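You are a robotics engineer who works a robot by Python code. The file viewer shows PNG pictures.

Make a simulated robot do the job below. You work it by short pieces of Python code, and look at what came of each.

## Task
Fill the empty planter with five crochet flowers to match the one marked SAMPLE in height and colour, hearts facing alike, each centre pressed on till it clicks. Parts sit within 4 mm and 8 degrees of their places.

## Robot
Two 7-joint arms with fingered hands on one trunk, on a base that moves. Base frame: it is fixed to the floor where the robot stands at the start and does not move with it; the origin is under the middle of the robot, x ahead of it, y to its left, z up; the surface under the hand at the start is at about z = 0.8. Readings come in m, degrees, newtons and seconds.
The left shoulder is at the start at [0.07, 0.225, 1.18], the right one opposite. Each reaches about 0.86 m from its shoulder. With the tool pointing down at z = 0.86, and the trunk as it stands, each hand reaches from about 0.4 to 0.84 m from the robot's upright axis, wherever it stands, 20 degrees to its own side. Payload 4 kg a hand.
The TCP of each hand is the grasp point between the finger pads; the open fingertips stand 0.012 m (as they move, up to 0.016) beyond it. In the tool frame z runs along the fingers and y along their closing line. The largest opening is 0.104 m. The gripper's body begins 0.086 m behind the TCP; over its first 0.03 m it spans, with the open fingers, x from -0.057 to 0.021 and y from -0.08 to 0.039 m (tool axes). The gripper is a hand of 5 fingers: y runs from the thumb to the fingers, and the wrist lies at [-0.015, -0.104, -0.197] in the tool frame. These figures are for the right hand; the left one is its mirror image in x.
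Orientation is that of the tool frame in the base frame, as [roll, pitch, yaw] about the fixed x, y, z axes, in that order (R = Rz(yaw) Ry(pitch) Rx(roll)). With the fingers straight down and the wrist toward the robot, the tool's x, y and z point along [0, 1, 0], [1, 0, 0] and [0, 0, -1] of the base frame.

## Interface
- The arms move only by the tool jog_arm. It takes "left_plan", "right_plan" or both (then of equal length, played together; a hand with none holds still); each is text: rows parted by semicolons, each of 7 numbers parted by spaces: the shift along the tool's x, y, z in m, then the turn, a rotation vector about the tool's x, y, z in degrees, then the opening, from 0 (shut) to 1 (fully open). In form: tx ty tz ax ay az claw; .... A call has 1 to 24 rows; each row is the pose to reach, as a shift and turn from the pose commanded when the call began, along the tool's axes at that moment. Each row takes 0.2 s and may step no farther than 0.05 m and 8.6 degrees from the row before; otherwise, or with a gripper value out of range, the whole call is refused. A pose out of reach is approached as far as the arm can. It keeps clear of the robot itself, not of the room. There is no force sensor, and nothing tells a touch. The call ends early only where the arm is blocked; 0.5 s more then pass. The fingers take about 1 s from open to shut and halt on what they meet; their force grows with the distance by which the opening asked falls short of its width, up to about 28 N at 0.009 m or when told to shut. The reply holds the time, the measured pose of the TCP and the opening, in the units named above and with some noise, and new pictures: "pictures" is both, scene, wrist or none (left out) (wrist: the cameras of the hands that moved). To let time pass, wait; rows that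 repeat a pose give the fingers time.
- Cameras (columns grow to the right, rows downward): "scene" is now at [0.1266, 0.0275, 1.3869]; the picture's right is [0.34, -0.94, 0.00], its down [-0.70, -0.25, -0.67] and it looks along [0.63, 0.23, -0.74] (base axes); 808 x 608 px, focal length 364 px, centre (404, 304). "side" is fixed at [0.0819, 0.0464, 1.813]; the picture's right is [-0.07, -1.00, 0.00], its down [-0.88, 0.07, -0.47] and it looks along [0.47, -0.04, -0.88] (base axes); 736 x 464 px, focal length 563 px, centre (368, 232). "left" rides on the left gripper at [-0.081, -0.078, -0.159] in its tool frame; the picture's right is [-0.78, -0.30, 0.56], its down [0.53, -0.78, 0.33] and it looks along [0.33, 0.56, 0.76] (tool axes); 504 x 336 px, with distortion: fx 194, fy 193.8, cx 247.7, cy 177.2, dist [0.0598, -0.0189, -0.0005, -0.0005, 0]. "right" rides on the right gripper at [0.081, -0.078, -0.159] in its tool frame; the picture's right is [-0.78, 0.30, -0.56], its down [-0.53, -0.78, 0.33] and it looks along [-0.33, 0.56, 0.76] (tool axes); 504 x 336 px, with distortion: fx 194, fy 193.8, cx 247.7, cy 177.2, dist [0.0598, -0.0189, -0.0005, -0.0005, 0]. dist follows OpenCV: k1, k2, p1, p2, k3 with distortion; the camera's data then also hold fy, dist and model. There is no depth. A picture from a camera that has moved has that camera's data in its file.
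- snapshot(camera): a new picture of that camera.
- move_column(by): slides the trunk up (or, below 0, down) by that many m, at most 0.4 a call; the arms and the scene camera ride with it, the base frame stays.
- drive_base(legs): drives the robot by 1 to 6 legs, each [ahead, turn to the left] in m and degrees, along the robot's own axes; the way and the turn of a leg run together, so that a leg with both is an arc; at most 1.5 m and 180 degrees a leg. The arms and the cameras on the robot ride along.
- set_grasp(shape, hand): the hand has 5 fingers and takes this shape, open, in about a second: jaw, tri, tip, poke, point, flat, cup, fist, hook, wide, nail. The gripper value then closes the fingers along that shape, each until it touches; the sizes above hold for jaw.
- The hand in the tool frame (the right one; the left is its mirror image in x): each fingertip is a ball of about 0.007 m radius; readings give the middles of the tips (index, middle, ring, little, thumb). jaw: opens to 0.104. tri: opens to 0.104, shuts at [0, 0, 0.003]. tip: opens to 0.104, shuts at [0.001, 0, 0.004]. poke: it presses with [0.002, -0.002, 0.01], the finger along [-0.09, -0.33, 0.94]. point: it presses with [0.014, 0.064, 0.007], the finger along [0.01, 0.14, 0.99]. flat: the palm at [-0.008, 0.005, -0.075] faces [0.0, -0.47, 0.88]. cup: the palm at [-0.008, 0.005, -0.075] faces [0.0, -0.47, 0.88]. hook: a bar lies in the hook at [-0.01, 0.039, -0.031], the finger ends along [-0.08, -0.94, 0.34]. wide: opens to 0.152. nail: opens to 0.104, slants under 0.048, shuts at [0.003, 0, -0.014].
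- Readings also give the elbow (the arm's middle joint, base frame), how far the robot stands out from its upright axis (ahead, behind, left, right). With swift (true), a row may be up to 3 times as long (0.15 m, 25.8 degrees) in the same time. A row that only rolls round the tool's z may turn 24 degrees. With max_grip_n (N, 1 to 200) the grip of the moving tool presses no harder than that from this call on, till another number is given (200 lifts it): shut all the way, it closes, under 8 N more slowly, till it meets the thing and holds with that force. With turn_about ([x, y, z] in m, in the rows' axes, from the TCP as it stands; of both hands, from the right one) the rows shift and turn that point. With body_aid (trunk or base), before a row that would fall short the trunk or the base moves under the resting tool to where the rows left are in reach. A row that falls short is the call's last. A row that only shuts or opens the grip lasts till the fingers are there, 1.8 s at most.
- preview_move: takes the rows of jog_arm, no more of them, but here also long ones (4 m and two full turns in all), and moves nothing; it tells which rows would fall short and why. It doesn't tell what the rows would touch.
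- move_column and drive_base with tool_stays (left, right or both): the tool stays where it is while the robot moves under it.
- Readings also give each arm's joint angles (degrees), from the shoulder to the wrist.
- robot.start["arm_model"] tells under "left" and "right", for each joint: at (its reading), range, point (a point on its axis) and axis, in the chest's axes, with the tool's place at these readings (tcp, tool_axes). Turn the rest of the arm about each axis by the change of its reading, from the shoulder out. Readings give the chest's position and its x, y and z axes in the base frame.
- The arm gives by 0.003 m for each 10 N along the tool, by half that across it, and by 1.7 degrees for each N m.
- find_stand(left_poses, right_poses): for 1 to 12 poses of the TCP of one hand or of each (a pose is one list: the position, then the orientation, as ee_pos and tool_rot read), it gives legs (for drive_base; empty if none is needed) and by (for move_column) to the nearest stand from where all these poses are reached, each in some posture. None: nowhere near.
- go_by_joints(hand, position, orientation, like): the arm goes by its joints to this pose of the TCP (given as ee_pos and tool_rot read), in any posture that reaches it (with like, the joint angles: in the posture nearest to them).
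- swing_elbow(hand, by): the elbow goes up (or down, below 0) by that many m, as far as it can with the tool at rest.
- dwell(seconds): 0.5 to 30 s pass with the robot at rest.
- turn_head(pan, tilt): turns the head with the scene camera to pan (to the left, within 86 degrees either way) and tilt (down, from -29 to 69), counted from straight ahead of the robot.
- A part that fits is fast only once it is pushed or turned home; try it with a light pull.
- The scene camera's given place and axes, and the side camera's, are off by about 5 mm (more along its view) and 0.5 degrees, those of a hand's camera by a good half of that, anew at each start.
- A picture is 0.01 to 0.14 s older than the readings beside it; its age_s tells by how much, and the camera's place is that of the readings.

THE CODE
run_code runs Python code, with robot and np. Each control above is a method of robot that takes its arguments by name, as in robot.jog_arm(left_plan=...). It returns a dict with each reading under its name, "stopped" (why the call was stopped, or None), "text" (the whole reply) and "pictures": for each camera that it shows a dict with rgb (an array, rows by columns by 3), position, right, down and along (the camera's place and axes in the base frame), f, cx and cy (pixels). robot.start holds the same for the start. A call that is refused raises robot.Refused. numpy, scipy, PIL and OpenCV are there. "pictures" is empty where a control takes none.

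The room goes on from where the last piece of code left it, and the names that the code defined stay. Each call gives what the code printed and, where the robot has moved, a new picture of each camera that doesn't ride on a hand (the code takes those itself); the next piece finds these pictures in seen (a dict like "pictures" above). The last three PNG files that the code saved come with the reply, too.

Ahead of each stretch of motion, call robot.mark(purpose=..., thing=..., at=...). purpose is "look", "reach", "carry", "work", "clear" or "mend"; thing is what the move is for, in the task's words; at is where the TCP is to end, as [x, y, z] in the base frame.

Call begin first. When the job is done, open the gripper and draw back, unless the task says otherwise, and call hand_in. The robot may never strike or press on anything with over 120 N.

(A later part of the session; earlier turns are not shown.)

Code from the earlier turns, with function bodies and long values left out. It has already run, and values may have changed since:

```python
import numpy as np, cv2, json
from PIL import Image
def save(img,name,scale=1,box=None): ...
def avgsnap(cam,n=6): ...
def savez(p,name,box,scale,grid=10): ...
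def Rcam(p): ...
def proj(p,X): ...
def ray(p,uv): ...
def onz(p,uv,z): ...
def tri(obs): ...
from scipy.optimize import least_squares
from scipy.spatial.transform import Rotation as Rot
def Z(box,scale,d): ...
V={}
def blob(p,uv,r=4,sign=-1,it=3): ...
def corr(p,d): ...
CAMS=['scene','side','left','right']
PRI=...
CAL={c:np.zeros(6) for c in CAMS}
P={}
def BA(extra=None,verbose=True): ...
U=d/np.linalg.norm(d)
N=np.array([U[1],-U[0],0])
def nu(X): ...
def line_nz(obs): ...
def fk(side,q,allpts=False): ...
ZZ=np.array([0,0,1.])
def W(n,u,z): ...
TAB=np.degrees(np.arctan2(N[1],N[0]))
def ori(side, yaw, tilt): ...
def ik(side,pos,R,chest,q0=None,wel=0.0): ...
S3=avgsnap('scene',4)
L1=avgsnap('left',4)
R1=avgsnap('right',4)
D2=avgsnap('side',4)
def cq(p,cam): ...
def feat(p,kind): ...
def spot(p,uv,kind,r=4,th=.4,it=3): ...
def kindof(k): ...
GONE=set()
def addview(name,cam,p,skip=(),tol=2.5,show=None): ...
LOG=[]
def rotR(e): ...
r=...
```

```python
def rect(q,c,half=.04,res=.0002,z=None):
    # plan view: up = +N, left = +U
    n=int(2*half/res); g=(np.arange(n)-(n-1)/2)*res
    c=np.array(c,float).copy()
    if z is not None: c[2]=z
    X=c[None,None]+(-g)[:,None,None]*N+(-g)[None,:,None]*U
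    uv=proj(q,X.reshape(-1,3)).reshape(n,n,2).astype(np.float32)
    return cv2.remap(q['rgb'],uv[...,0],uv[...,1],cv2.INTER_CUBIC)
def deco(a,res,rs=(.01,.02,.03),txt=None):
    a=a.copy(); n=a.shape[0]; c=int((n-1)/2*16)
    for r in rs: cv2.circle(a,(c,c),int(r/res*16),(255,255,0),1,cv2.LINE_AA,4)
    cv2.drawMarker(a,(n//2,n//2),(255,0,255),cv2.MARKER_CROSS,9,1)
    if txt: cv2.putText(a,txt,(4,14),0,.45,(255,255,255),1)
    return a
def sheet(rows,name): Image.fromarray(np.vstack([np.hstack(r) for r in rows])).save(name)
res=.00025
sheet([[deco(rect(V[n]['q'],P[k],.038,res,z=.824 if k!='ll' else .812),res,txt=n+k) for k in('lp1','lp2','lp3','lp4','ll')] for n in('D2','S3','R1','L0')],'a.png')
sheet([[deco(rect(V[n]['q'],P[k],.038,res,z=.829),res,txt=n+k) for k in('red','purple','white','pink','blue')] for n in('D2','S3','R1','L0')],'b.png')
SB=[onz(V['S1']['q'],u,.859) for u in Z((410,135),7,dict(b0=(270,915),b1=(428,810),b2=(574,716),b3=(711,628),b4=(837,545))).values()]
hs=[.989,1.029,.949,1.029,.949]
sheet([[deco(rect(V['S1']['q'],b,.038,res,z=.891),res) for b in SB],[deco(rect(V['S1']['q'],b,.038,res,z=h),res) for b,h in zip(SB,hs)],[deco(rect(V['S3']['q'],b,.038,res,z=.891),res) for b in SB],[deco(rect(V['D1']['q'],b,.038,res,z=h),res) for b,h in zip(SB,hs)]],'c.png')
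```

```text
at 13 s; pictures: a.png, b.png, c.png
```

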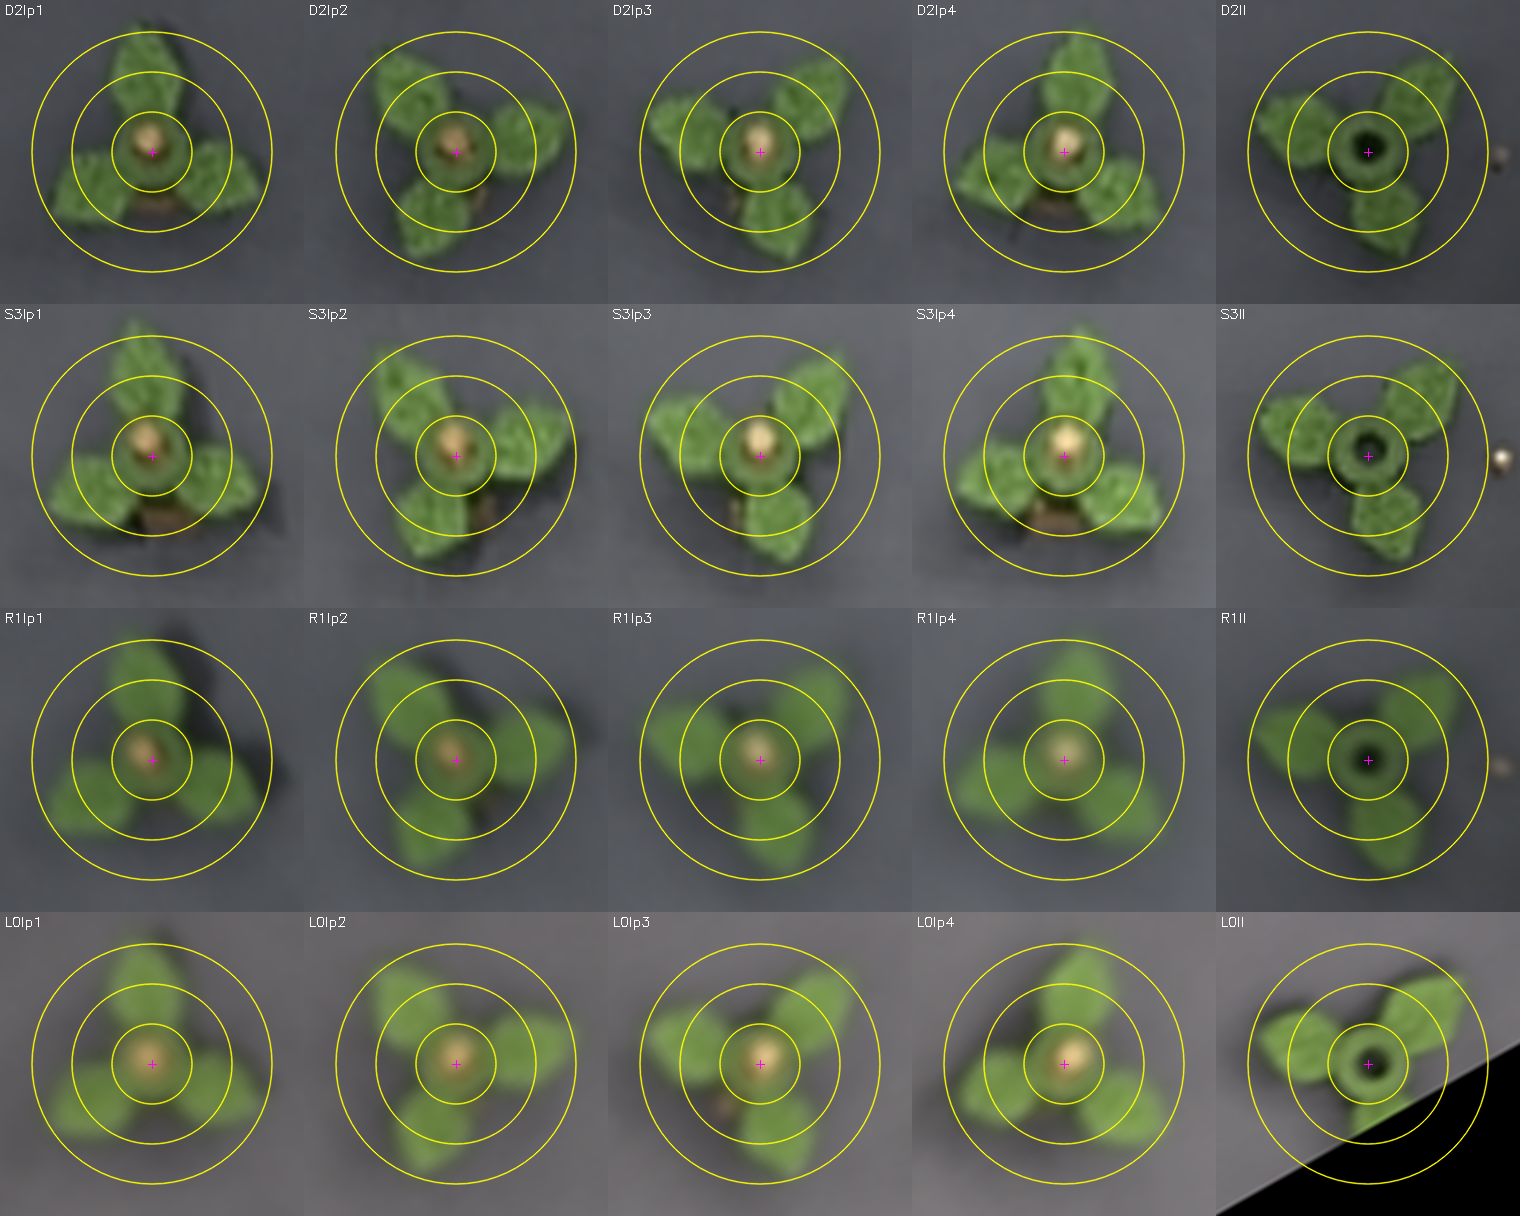

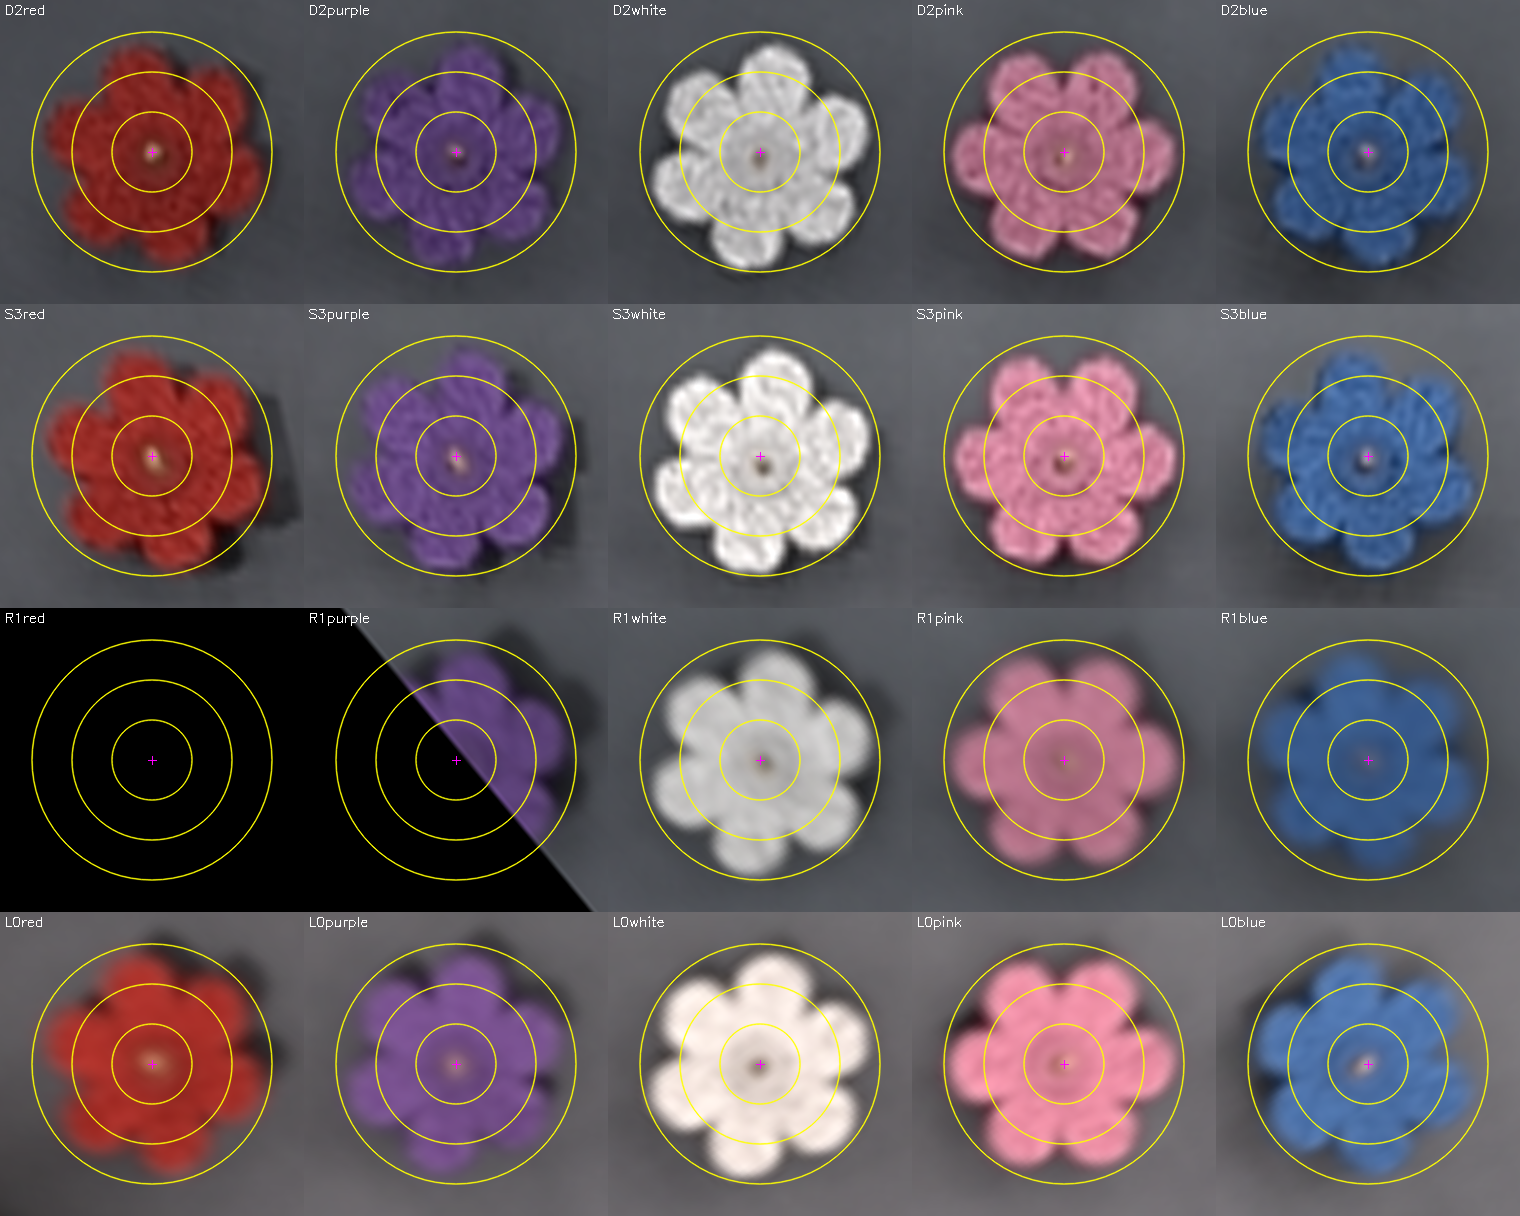

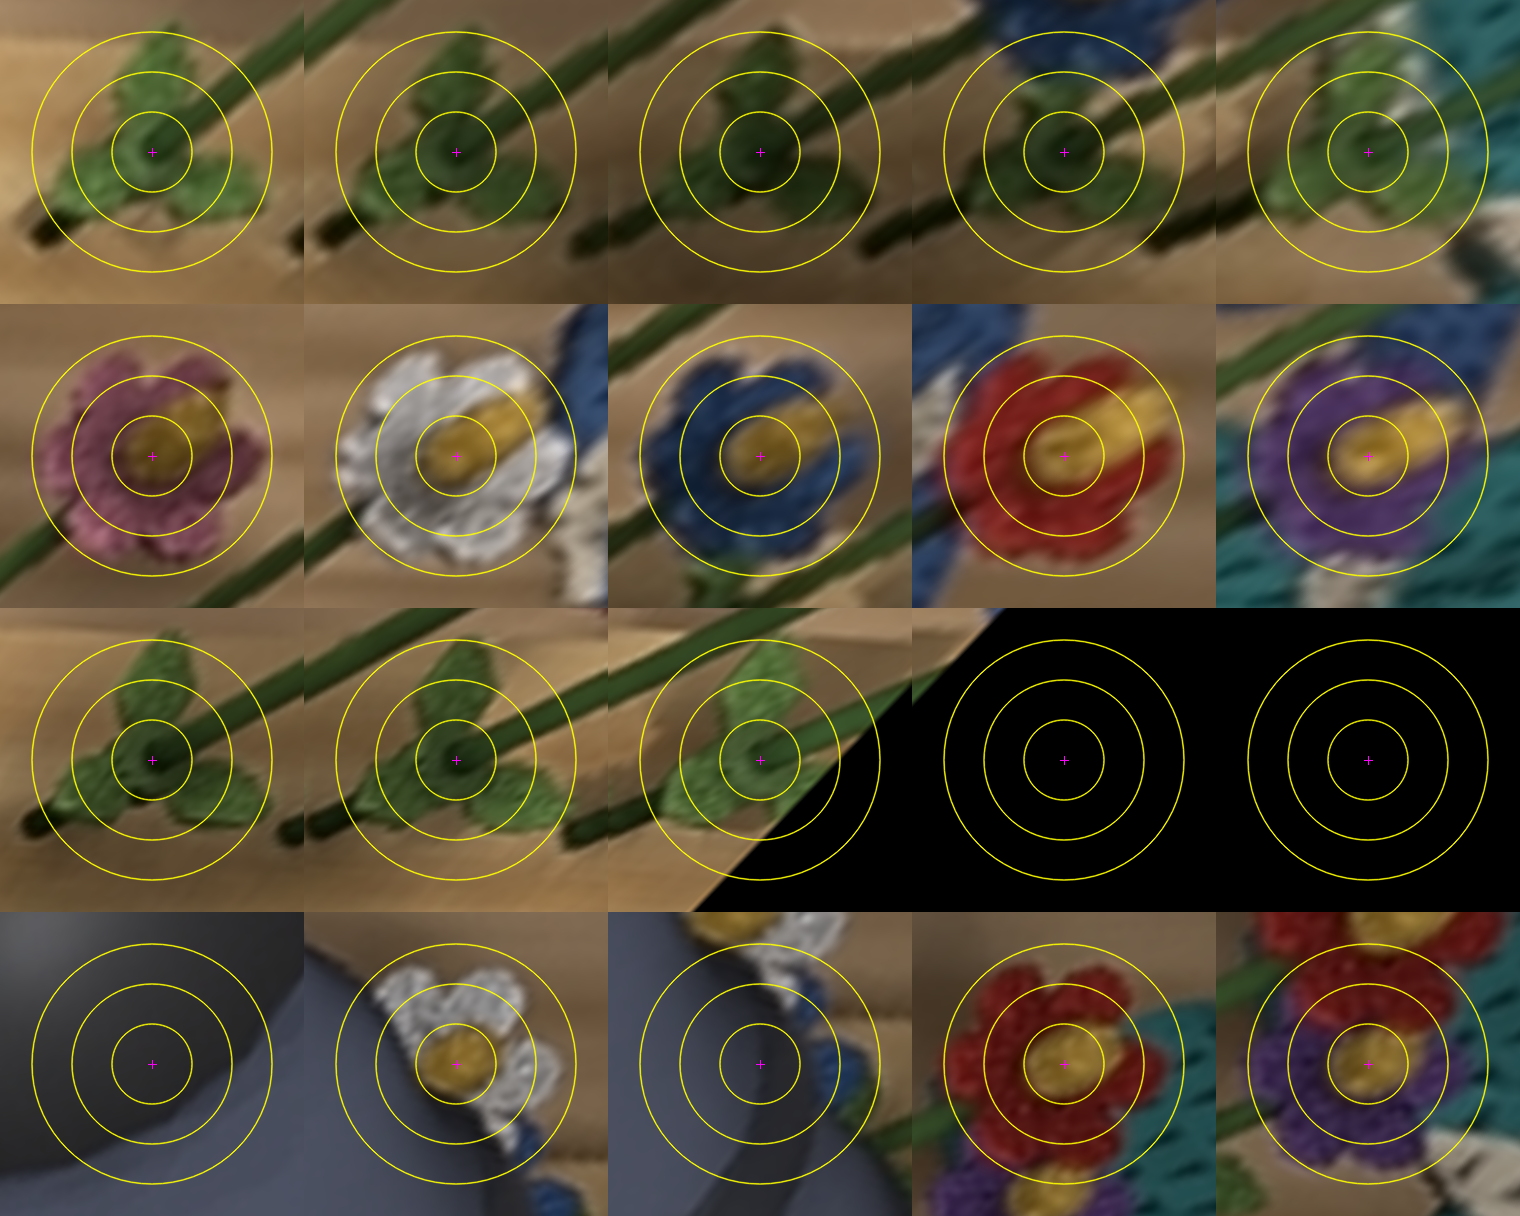

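```python
from scipy.spatial.transform import Slerp
def orth(M): u,s,vt=np.linalg.svd(M); return u@vt
MC={'left':orth(np.array([[-.7766,-.2960,.5562],[.5343,-.7770,.3327],[.3336,.5558,.7615]])),'right':orth(np.array([[-.7766,.2960,-.5562],[-.5343,-.7770,.3327],[-.3336,.5558,.7615]]))}
MP={'left':np.array([-.081,-.078,-.159]),'right':np.array([.081,-.078,-.159])}
def tool_of(p,side):
    R=Rcam(p).T@MC[side]; return p['position']-R@MP[side],R
def pose(side): return tool_of(robot.snapshot(camera=side)['pictures'][side],side)
CMD={s:pose(s) for s in('left','right')}; GR={'left':1.,'right':1.}; HIST=[]
def ang(A,B): return np.degrees(np.linalg.norm(Rot.from_matrix(A.T@B).as_rotvec()))
def path(start,wps,g0,step=.04,astep=7.,blend=.03,ease=True):
    # wps: (pos,R,grip); returns rows along a blended polyline
    pts=[(start[0],start[1],g0)]+[(np.array(w[0],float),w[1],w[2]) for w in wps]
    L=[max(np.linalg.norm(b[0]-a[0])/step,ang(a[1],b[1])/astep,abs(b[2]-a[2])/.25,1e-3) for a,b in zip(pts,pts[1:])]
    T=np.r_[0,np.cumsum(L)]; R0=start[1]
    vec=np.array([np.r_[p,Rot.from_matrix(R0.T@R).as_rotvec(),g] for p,R,g in pts])
    def lin(t): return np.array([np.interp(t,T,vec[:,j]) for j in range(7)])
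    def at(t):
        for i in range(1,len(T)-1):
            b=min(blend/step,L[i-1]/2,L[i]/2)
            if abs(t-T[i])<b:
                s=(t-T[i]+b)/(2*b); return (1-s)**2*lin(T[i]-b)+2*s*(1-s)*vec[i]+s*s*lin(T[i]+b)
        return lin(t)
    if ease and T[-1]>1.5:
        n=int(np.ceil(T[-1]+1.5)); v=np.ones(n); v[0]=.5; v[-1]=.3; v[-2]=.7 if n>2 else v[-2]; ts=np.cumsum(v)/v.sum()*T[-1]
    else:
        n=max(1,int(np.ceil(T[-1]-1e-6))); ts=np.arange(1,n+1)/n*T[-1]
    out=[]
    for t in ts:
        v=at(t); out.append((v[:3],R0@Rot.from_rotvec(v[3:6]).as_matrix(),float(np.clip(v[6],0,1))))
    return out
def rowtext(base,rows):
    return '; '.join(' '.join('%.5f'%x for x in np.r_[base[1].T@(p-base[0]),np.degrees(Rot.from_matrix(base[1].T@R).as_rotvec()),g]) for p,R,g in rows)
def show(side):
    p,R=pose(side); y=R[:,1]
    return '%s nuz %s yaw %.1f  err vs cmd mm %s deg %.2f'%(side,nu(p),np.degrees(np.arctan2(y[1],y[0]))-TAB,(nu(p-CMD[side][0])*1000).round(1),ang(R,CMD[side][1]))
def play(plans,bases,**kw):
    global LAST
    n=max(len(v) for v in plans.values())
    for s in plans: plans[s]=plans[s]+[plans[s][-1]]*(n-len(plans[s]))
    for i in range(0,n,24):
        a={s+'_plan':rowtext(bases[s],v[i:i+24]) for s,v in plans.items()}
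        r=robot.jog_arm(**a,**kw); LAST=r
        for s,v in plans.items(): e=v[i:i+24][-1]; bases[s]=CMD[s]=(e[0],e[1]); GR[s]=e[2]
        if r['stopped']: print('STOPPED',r['stopped']); break
    for s in plans:
        p,R=pose(s); HIST.append((s,p,R,r[s+'_ee_pos'],r[s+'_tool_rot'],r[s+'_fingertips']))
        print(show(s),'gap',r[s+'_finger_gap'],'q',r[s+'_joint angles'],'elbow',nu(np.array(r[s+'_elbow'])),'t',r['time'],'rows',n)
    return r
def move(side,wps,rel='meas',step=.04,astep=7.,blend=.03,ease=True,dry=False,**kw):
    base=pose(side) if rel=='meas' else CMD[side]
    rows=path(base,wps,GR[side],step,astep,blend,ease)
    if dry:
        k=int(np.ceil(len(rows)/24)); print(len(rows),robot.preview_move(**{side+'_plan':rowtext(base,rows[::-1][::k][::-1])})['text']); return rows
    return play({side:rows},{side:base},**kw)
def azim(a): a=np.radians(TAB+a); return np.array([np.cos(a),np.sin(a),0])
TILT=25
hover=P['lp1']+azim(126)*.008; hover[2]=.885
RL=ori('left',36,TILT)
move('left',[(hover,RL,.33)],dry=True)
robot.mark(purpose='reach',thing='leaf ring for the medium stem',at=hover.tolist())
r=move('left',[(hover,RL,.33)]); print(r['left_fingertips'])
L2=avgsnap('left',4); S4=avgsnap('scene',3)
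savez(L2,'a.png',(0,0,504,336),3,20); savez(L2,'b.png',(200,140,360,290),8,10)
```

```text
9 every row is in reach
left fingertips at the last pose, as now bent (base frame): [[0.547, 0.423, 0.882], [0.489, 0.388, 0.923], [0.471, 0.394, 0.925], [0.461, 0.401, 0.925], [0.482, 0.324, 0.883]]
left nuz [0.6121 0.1691 0.8829] yaw 35.6  err vs cmd mm [-2.2 -1.1 -2.1] deg 0.35 gap 0.033 q [30.4, 31.6, -35.2, 111.7, 13.5, -85.0, 83.8] elbow [0.2591 0.3812 0.9374] t 17.9 rows 9
[[-0.0014, 0.0185, 0.0029], [0.0074, -0.0037, -0.0478], [0.025, -0.0072, -0.0559], [0.0369, -0.0078, -0.0627], [0.0001, -0.0209, 0.0025]]
at 18 s; pictures: scene, side, a.png, b.png
```

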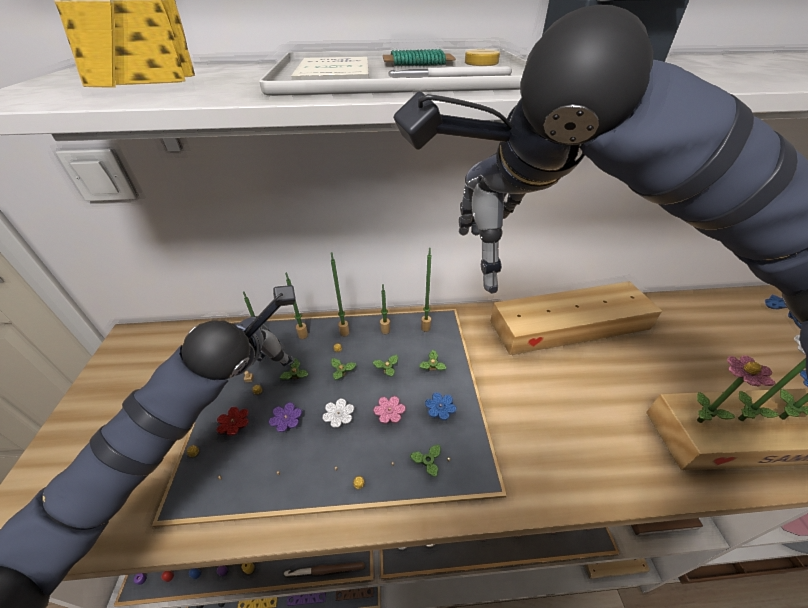

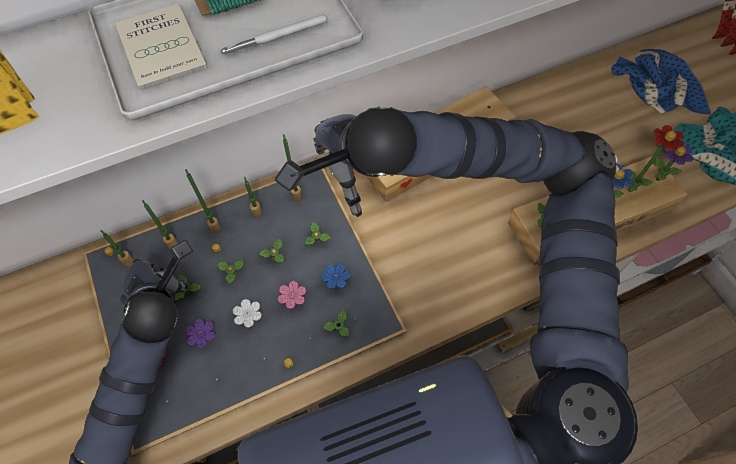

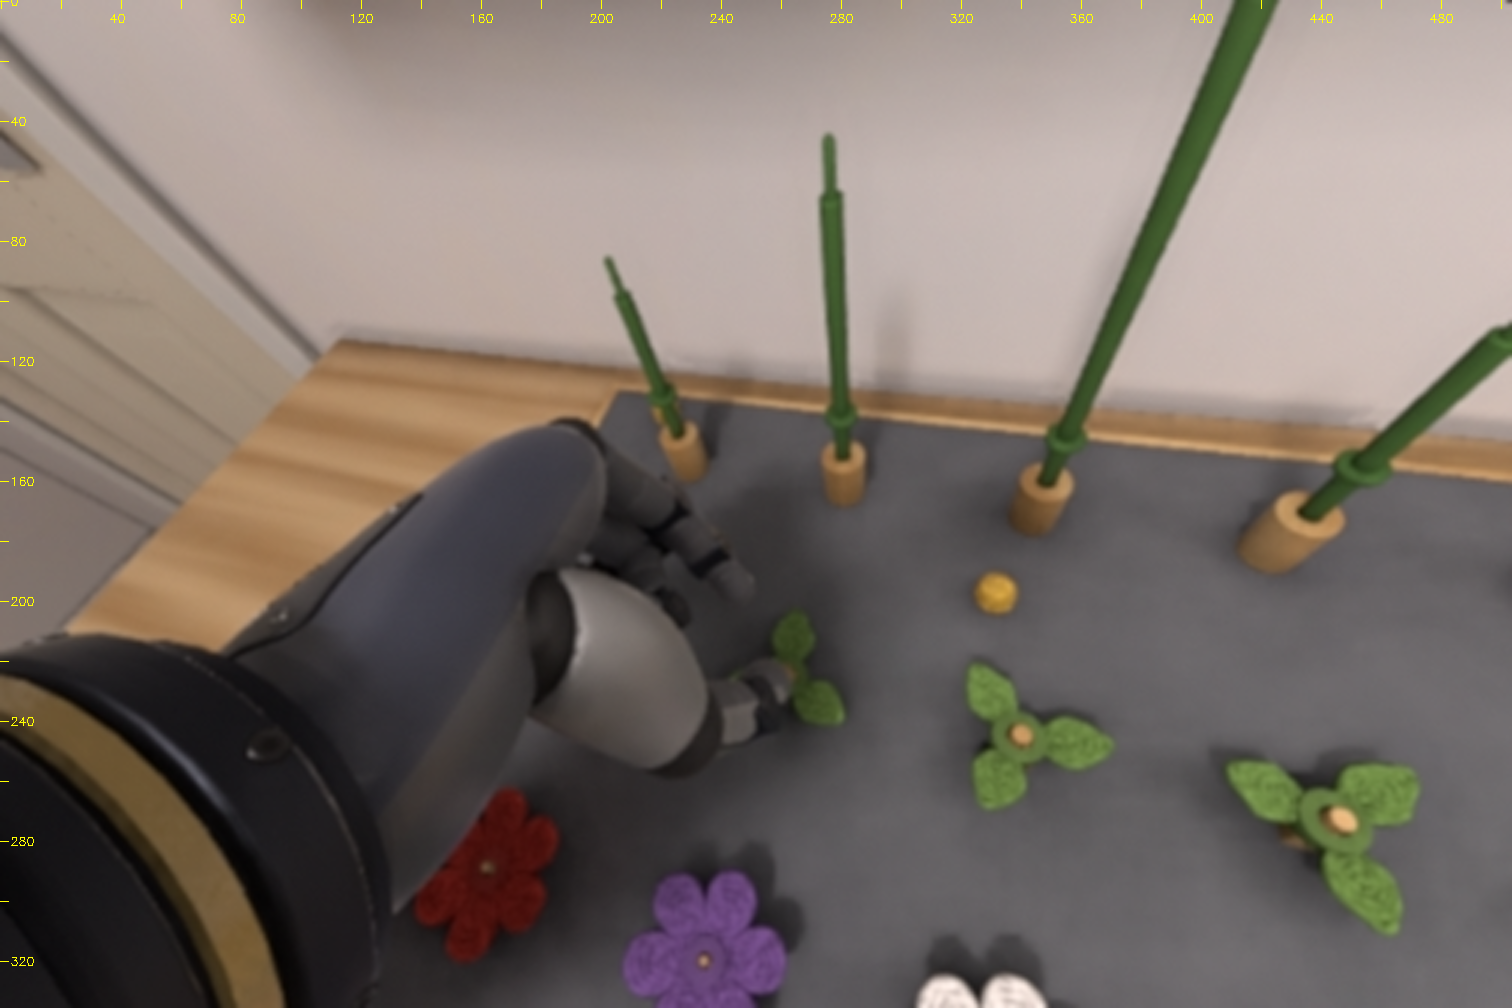

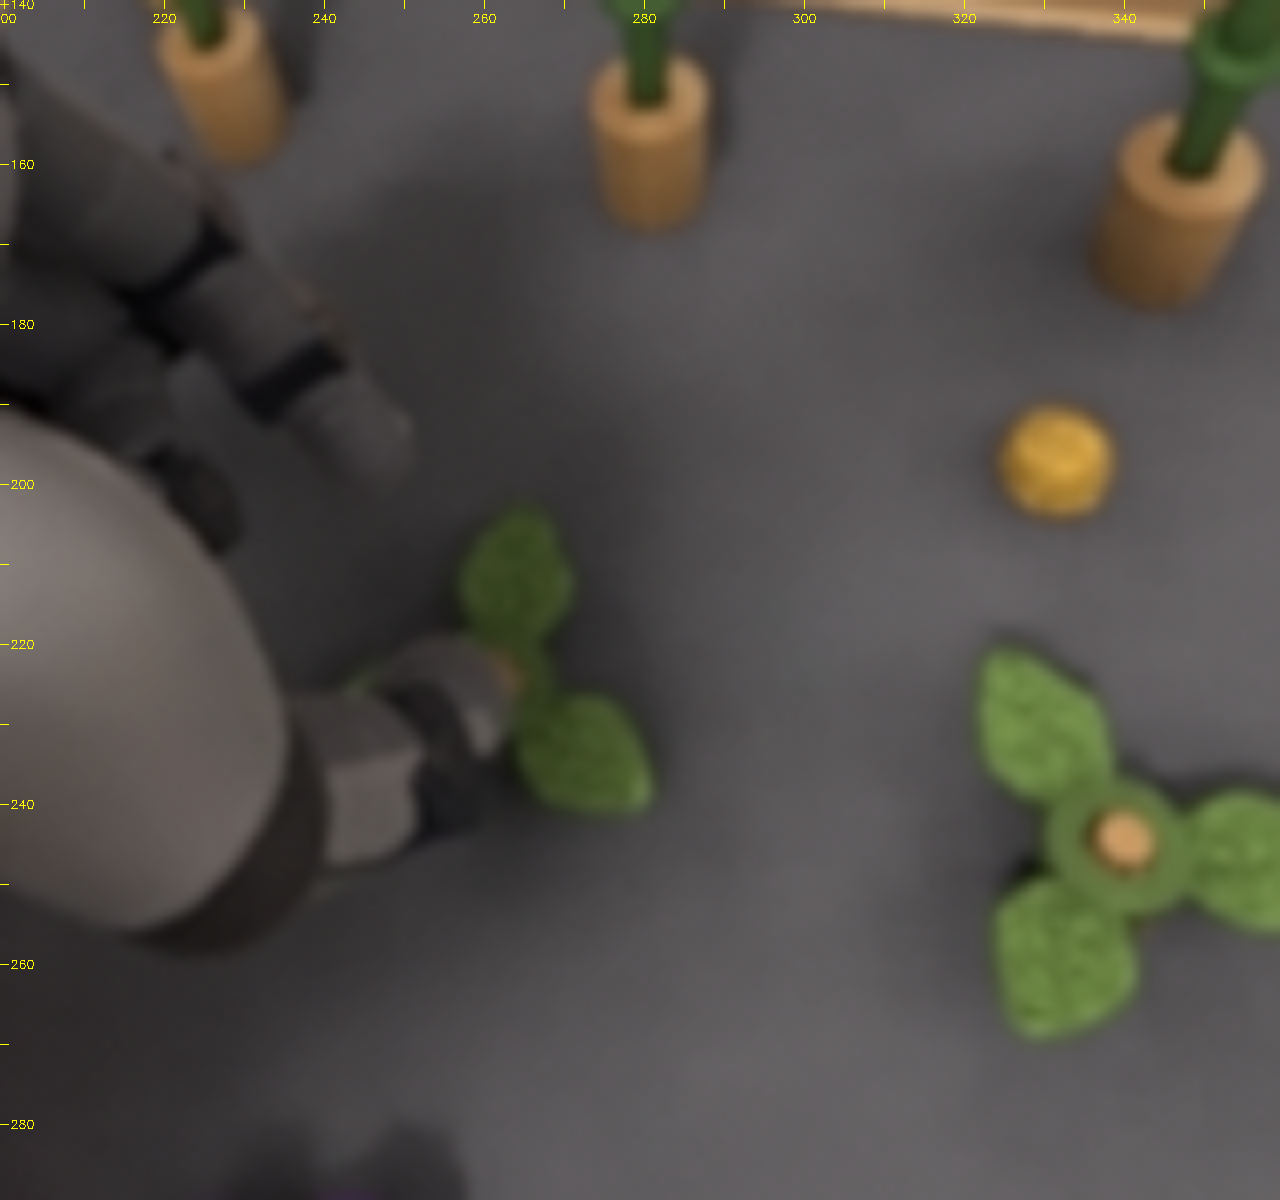

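```python
print(show('left'), L2['position'], r['left_ee_pos'], tool_of(L2,'left')[0], r['left_tool_rot'],Rot.from_matrix(tool_of(L2,'left')[1]).as_euler('xyz',degrees=True))
addview('L2','left',L2,skip=['lp1','c0','c2'],tol=3.5)
def vrect(q,c,hw=.015,z0=.80,z1=1.03,res=.0002):
    # elevation view on the upright plane through c that faces the camera
    d=c-q['position']; d[2]=0; d/=np.linalg.norm(d); rt=np.cross(d,ZZ)
    xs=np.arange(-hw,hw+1e-9,res); zs=np.arange(z1,z0,-res)
    X=np.array([c[0],c[1],0])[None,None]+xs[None,:,None]*rt+zs[:,None,None]*ZZ
    uv=proj(q,X.reshape(-1,3)).reshape(len(zs),len(xs),2).astype(np.float32)
    return cv2.remap(q['rgb'],uv[...,0],uv[...,1],cv2.INTER_CUBIC),xs,zs,rt
def vdeco(t,txt=''):
    a,xs,zs,rt=t; a=a.copy()
    for z in np.arange(.8,1.1,.005):
        if zs[-1]<z<zs[0]:
            j=int(np.argmin(abs(zs-z))); big=round(z*1000)%10==0; cv2.line(a,(0,j),(8 if big else 4,j),(255,255,0),1)
            if big: cv2.putText(a,'%d'%round(z*1000),(9,j+4),0,.33,(255,255,0),1)
    m=len(xs)//2; a[::6,m]=(255,0,255); cv2.putText(a,txt,(m+5,12),0,.4,(255,255,255),1); return a
qq=cq(L2,'left')
sheet([[vdeco(vrect(qq,P[k].copy(),.02,.795,1.03),k) for k in('st0','st1','st2','st3','c1','lp2','lp3')]],'a.png')
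sheet([[deco(rect(qq,P[k],.038,.00016,z=z),.00016,txt=k) for k,z in(('lp2',.824),('lp3',.824),('purple',.829))]],'b.png')
```

```text
left nuz [0.6121 0.1691 0.8829] yaw 35.6  err vs cmd mm [-2.2 -1.1 -2.1] deg 0.35 [0.4752 0.3056 1.0613] [0.5145, 0.3753, 0.8838] [0.5132 0.3739 0.8829] [-179.9, 25.1, 146.5] [-179.9775   24.9688  146.2941]
L2 {'c1': [0.4, 0.8], 'lp2': [0.2, 0.8], 'lp3': [0.3, 1.1], 'purple': [-0.1, -0.1], 'red': [1.0, -0.5]}
at 18 s; pictures: a.png, b.png
```

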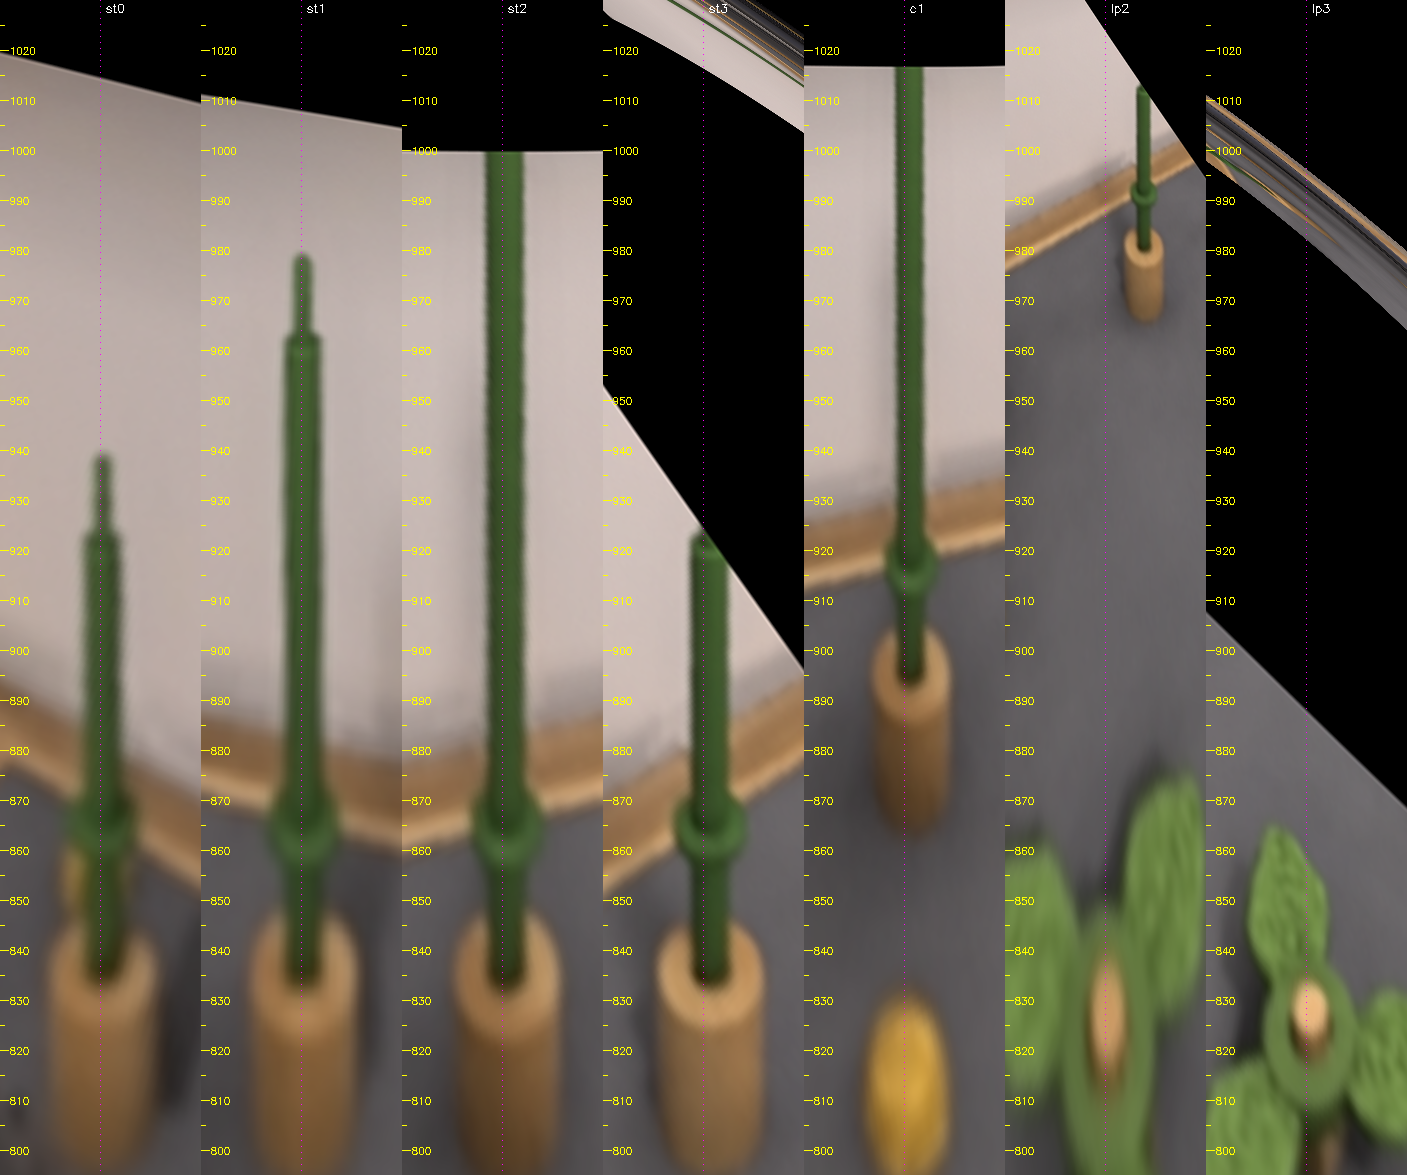

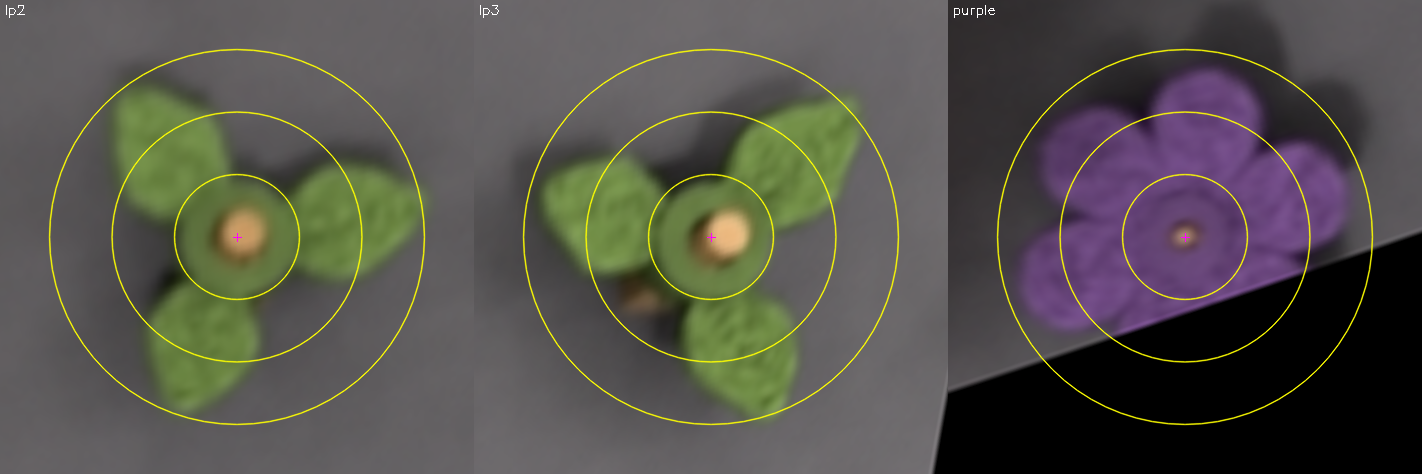

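```python
STZ={0:.922,1:.962,2:1.002,3:.922,4:1.002}
def stem_off(q,c,z0,z1,rad=.0035,srch=.004,axis=None):
    # sideways offset of a dark green rod from the upright through c, by mirror symmetry of its edges
    res=.0001; hw=rad+srch+.004
    a,xs,zs,rt=vrect(q,c,hw,z0,z1,res) if True else None
    if (a.sum(2)==0).any(): return None
    a=a.astype(float).mean(0); g=a[:,1]-(a[:,0]+a[:,2])/2; lum=a.mean(1)
    from scipy.ndimage import gaussian_filter1d
    d=np.stack([gaussian_filter1d(a[:,j],4,order=1) for j in range(3)],1); e=np.linalg.norm(d,axis=1)
    k=int(round(rad/res)); m=len(xs)//2; S=int(srch/res)
    sc=[min(e[m+i-k],e[m+i+k])*(g[m+i]>6) for i in range(-S,S+1)]; i0=int(np.argmax(sc))-S
    if max(sc)<=0: return None
    ed=[]
    for sgn in(-1,1):
        w=int(rad*.75/res); idx=np.arange(m+i0+sgn*k-w,m+i0+sgn*k+w+1); idx=idx[(idx>=0)&(idx<len(xs))]
        ww=np.clip(e[idx]-.5*e[idx].max(),0,None); ed.append((ww*xs[idx]).sum()/ww.sum())
    off=np.mean(ed); X=np.array([c[0],c[1],(z0+z1)/2])+rt*off
    return off,ed[1]-ed[0],proj(q,X),max(sc)
ST={i:P['st%d'%i][:2].copy() for i in range(5)}
def addstems(name,ids,verbose=True):
    v=V[name]; q=cq(v['p'],v['cam']); v['lines']=[]; out=[]
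    for i in ids:
        c=np.r_[ST[i],0]
        for z0,z1 in((.885,.90),(STZ[i]-.022,STZ[i]-.007)):
            if (np.r_[ST[i],z0]-q['position'])@q['along']<.05: continue
            o=stem_off(q,c,z0,z1)
            if o and abs(o[1]-.0072)<.002 and abs(o[0])<.003: v['lines'].append((i,o[2])); out.append((i,round(o[0]*1000,2),round(o[1]*1000,1)))
    if verbose: print(name,out)
for n,ids in dict(S0=range(5),S1=[2,3,4],D1=[2,3,4],L0=[1,2,3,4],R0=[3,4],S3=range(5),L1=[0,1,2,3],R1=range(5),D2=[0,1,2,3],L2=[0,1,2,3]).items(): addstems(n,ids)
VS={'pos':.0005,'rot':.001}
def BA(verbose=True):
    names=sorted({k for v in V.values() for k in v['obs']})
    names=[k for k in names if sum(k in v['obs'] for v in V.values())>=2 and k[:2]!='st']
    vn=list(V); nv=len(vn); o1=24+6*nv; o2=o1+3*len(names)
    x0=np.r_[np.concatenate([CAL[c] for c in CAMS]),np.concatenate([V[n].get('dv',np.zeros(6)) for n in vn]),np.concatenate([P[k] for k in names]),np.concatenate([ST[i] for i in range(5)])]
    ix={k:i for i,k in enumerate(names)}; pre={}
    for n in vn:
        v=V[n]; ks=[k for k in v['obs'] if k in ix]
        pre[n]=(np.array([ix[k] for k in ks],int),np.array([v['obs'][k] for k in ks]),np.array([.6 if k[0]=='m' else .4 if k in('white','red','pink','blue','purple','ll','lp0') or k[0]=='c' else .25 for k in ks]),np.array([i for i,u in v.get('lines',[])],int),np.array([Rcam(v['p'])@ray(v['p'],u) for i,u in v.get('lines',[])]))
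    def vres(n,d,pts,st):
        I,uv,sg,li,lr=pre[n]; q=corr(V[n]['p'],d); r=[np.zeros(0)]
        if len(I): r.append(((np.atleast_2d(proj(q,pts[I]))-uv)/sg[:,None]).ravel())
        if len(li):
            w=lr@Rcam(q); dd=st[li]-q['position'][:2]; h=np.linalg.norm(w[:,:2],axis=1)
            r.append((w[:,0]*dd[:,1]-w[:,1]*dd[:,0])/np.linalg.norm(dd,axis=1)*q['f']/.15)
        return np.concatenate(r)
    def f(x):
        pts=x[o1:o2].reshape(-1,3); st=x[o2:].reshape(5,2); r=[x[6*i:6*i+6]/PRI[c] for i,c in enumerate(CAMS)]
        for j,n in enumerate(vn):
            dv=x[24+6*j:30+6*j]; ci=CAMS.index(V[n]['cam']); r.append(dv/np.array([VS['pos']]*3+[VS['rot']]*3)); r.append(vres(n,x[6*ci:6*ci+6]+dv,pts,st))
        # the mat is level: like things share a height
        for grp in(['lp1','lp2','lp3','lp4'],['sp%d'%i for i in range(5)],['c%d'%i for i in range(5)],['h%d'%i for i in range(5)]):
            z=pts[[ix[k] for k in grp],2]; r.append((z-z.mean())/.0003)
        return np.concatenate(r)
    s=least_squares(f,x0,loss='soft_l1',f_scale=2,x_scale=.001,max_nfev=12); x=s.x
    pts=x[o1:o2].reshape(-1,3); st=x[o2:].reshape(5,2)
    for i,c in enumerate(CAMS): CAL[c]=x[6*i:6*i+6]
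    for k in names: P[k]=pts[ix[k]]
    for i in range(5): ST[i]=st[i]
    for j,n in enumerate(vn):
        v=V[n]; v['dv']=x[24+6*j:30+6*j]; v['q']=corr(v['p'],CAL[v['cam']]+v['dv'])
        if verbose: print(n,'chi',np.sqrt(np.mean(vres(n,CAL[v['cam']]+v['dv'],pts,st)**2)).round(2),(v['dv'][:3]*1000).round(2),np.degrees(v['dv'][3:]).round(2))
    if verbose:
        for c in CAMS: print(c,CAL[c][:3]*1000,np.degrees(CAL[c][3:]))
        for i in range(5): print(i,nu(np.r_[ST[i],0]))
import time; t=time.time(); BA(); print(time.time()-t)
for k,v in P.items(): print(k,nu(v),end='; ')
def overlay(p,cam,pts,name,box,scale,rad=None):
    q=cq(p,cam) if cam else p; a=cv2.resize(p['rgb'][box[1]:box[3],box[0]:box[2]],None,fx=scale,fy=scale,interpolation=cv2.INTER_CUBIC).copy()
    for j,X in enumerate(pts):
        u=(proj(q,X)-box[:2]+.5)*scale-.5; rr=(rad[j] if rad is not None else 0)*q['f']/((X-q['position'])@q['along'])*scale
        cv2.circle(a,tuple((u*16).astype(int)),int(max(rr,1)*16),(255,255,0),1,cv2.LINE_AA,4)
    if name: Image.fromarray(a).save(name)
    return a
def gam(p,g=.6): q=dict(p); q['rgb']=(255*(p['rgb']/255.)**g).astype(np.uint8); return q
tp,tR=tool_of(L2,'left'); ft=np.array(r['left_fingertips'])
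_=overlay(gam(L2),'left',[tp+tR@ft[0],tp+tR@ft[4],tp+tR@ft[1],P['lp1']],'a.png',(210,170,300,260),12,[.007,.007,.007,.0035])
```

```text
S0 [(0, np.float64(-0.32), np.float64(7.0)), (0, np.float64(-0.3), np.float64(7.3)), (1, np.float64(-0.15), np.float64(7.7)), (1, np.float64(-0.11), np.float64(7.5)), (2, np.float64(0.04), np.float64(7.3)), (2, np.float64(0.06), np.float64(7.6)), (3, np.float64(-0.02), np.float64(7.0)), (3, np.float64(-0.23), np.float64(7.9)), (4, np.float64(-0.03), np.float64(7.8)), (4, np.float64(-0.22), np.float64(7.6))]
S1 [(2, np.float64(0.45), np.float64(7.6)), (2, np.float64(0.63), np.float64(7.7)), (3, np.float64(0.51), np.float64(7.5)), (3, np.float64(0.55), np.float64(7.5)), (4, np.float64(0.62), np.float64(7.4)), (4, np.float64(0.8), np.float64(7.5))]
D1 [(2, np.float64(0.26), np.float64(7.9)), (2, np.float64(0.21), np.float64(7.7)), (3, np.float64(0.4), np.float64(7.9)), (3, np.float64(0.18), np.float64(7.8)), (4, np.float64(0.39), np.float64(7.7)), (4, np.float64(0.31), np.float64(7.6))]
L0 [(1, np.float64(0.14), np.float64(7.7)), (1, np.float64(0.05), np.float64(6.8)), (2, np.float64(-0.05), np.float64(7.3)), (2, np.float64(-0.03), np.float64(7.1)), (3, np.float64(-0.33), np.float64(7.3)), (3, np.float64(-0.09), np.float64(7.3)), (4, np.float64(-0.72), np.float64(6.8)), (4, np.float64(-0.67), np.float64(7.2))]
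R0 [(3, np.float64(-0.13), np.float64(7.5)), (3, np.float64(-0.11), np.float64(7.4)), (4, np.float64(0.09), np.float64(7.1)), (4, np.float64(0.05), np.float64(7.3))]
S3 [(0, np.float64(-0.4), np.float64(7.3)), (0, np.float64(-0.39), np.float64(7.3)), (1, np.float64(-0.21), np.float64(7.5)), (1, np.float64(-0.23), np.float64(7.6)), (2, np.float64(0.07), np.float64(7.3)), (2, np.float64(-0.02), np.float64(7.5)), (3, np.float64(0.18), np.float64(7.9)), (3, np.float64(0.28), np.float64(7.3)), (4, np.float64(-0.25), np.float64(7.7)), (4, np.float64(-0.16), np.float64(7.5))]
L1 [(0, np.float64(-0.78), np.float64(7.5)), (0, np.float64(-0.64), np.float64(7.0)), (1, np.float64(-0.77), np.float64(7.5)), (1, np.float64(-0.67), np.float64(7.3)), (2, np.float64(-0.29), np.float64(7.3)), (2, np.float64(-0.35), np.float64(7.2)), (3, np.float64(-0.18), np.float64(7.6)), (3, np.float64(-0.13), np.float64(7.3))]
R1 [(0, np.float64(0.31), np.float64(7.5)), (0, np.float64(0.17), np.float64(7.7)), (1, np.float64(0.33), np.float64(7.2)), (1, np.float64(0.3), np.float64(7.3)), (2, np.float64(0.51), np.float64(6.9)), (2, np.float64(0.4), np.float64(7.3)), (3, np.float64(0.52), np.float64(7.1)), (3, np.float64(0.41), np.float64(7.7)), (4, np.float64(0.63), np.float64(7.5)), (4, np.float64(0.37), np.float64(6.9))]
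D2 [(0, np.float64(-0.17), np.float64(7.7)), (0, np.float64(-0.4), np.float64(8.1)), (1, np.float64(0.07), np.float64(7.6)), (1, np.float64(-0.08), np.float64(7.5)), (2, np.float64(0.25), np.float64(7.8)), (2, np.float64(0.27), np.float64(7.5)), (3, np.float64(0.37), np.float64(7.9)), (3, np.float64(0.2), np.float64(7.7))]
L2 [(0, np.float64(0.51), np.float64(7.2)), (0, np.float64(0.52), np.float64(7.3)), (1, np.float64(0.44), np.float64(7.3)), (1, np.float64(0.27), np.float64(7.5)), (2, np.float64(0.67), np.float64(7.5)), (2, np.float64(0.44), np.float64(7.7)), (3, np.float64(1.22), np.float64(7.6))]
S0 chi 0.49 [ 0.11 -0.02 -0.14] [-0.    0.    0.02]
S1 chi 0.35 [-0.19 -0.02  0.01] [ 0.01 -0.02 -0.01]
D1 chi 0.43 [-0.03 -0.04 -0.05] [-0. -0.  0.]
L0 chi 0.38 [ 0.03  0.03 -0.38] [ 0.01  0.02 -0.  ]
R0 chi 0.39 [ 0.13 -0.01  0.16] [ 0.03  0.01 -0.04]
S3 chi 0.34 [0.15 0.09 0.14] [-0.01  0.02 -0.01]
L1 chi 0.61 [0.13 0.17 0.35] [0.01 0.02 0.07]
R1 chi 0.27 [-0.13 -0.15 -0.14] [-0.02 -0.02  0.05]
D2 chi 0.41 [0.04 0.04 0.02] [ 0. -0. -0.]
L2 chi 0.28 [-0.03 -0.15 -0.04] [-0.01 -0.03 -0.05]
scene [5.6193 2.9967 3.8391] [0.2026 0.0753 0.4427]
side [ 0.7639  0.4801 -6.4598] [ 0.1645 -0.4126  0.0164]
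left [ 2.655   0.8374 -5.0755] [0.1332 0.1451 0.2575]
right [-0.0944 -3.2866  0.8629] [ 0.1939 -0.121   0.3286]
0 [0.7303 0.2528 0.    ]
1 [0.7303 0.1627 0.    ]
2 [0.7302 0.0726 0.    ]
3 [ 0.7301 -0.0175  0.    ]
4 [ 0.73   -0.1075  0.    ]
5.648083209991455
blue [ 0.5198 -0.1076  0.828 ]; c1 [0.6828 0.0844 0.8141]; c2 [0.5896 0.2302 0.8141]; c3 [0.4759 0.3094 0.8141]; c4 [0.4042 0.0362 0.8141]; h0 [ 0.6999 -0.2997  0.859 ]; h1 [ 0.7094 -0.3672  0.8589]; h2 [ 0.7186 -0.4345  0.8589]; h3 [ 0.7276 -0.5019  0.8589]; h4 [ 0.7377 -0.5693  0.8589]; ll [ 0.4313 -0.0746  0.8152]; lp0 [0.6195 0.2529 0.828 ]; lp1 [0.6196 0.1628 0.8286]; lp2 [0.6196 0.0726 0.8285]; lp3 [ 0.6197 -0.0175  0.8285]; lp4 [ 0.6196 -0.1075  0.8285]; m1 [ 0.7829 -0.1811  0.8055]; m2 [ 0.3768 -0.1812  0.8052]; m3 [0.3748 0.3256 0.8097]; pink [ 0.5195 -0.0168  0.8271]; purple [0.5197 0.1626 0.828 ]; red [0.5199 0.2528 0.8271]; sp0 [0.4292 0.2524 0.8138]; sp1 [0.4295 0.1628 0.8139]; sp2 [0.4297 0.0728 0.8138]; sp3 [ 0.4297 -0.0173  0.8138]; sp4 [ 0.4298 -0.1075  0.8139]; st1 [0.7289 0.1636 0.9797]; st2 [0.7295 0.0739 1.0192]; st3 [ 0.7301 -0.016   0.939 ]; st4 [ 0.7293 -0.106   1.0197]; white [0.5208 0.0723 0.8241]; c0 [0.7677 0.282  0.8141]; st0 [0.7286 0.2533 0.9397];
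at 18 s; pictures: a.png
```

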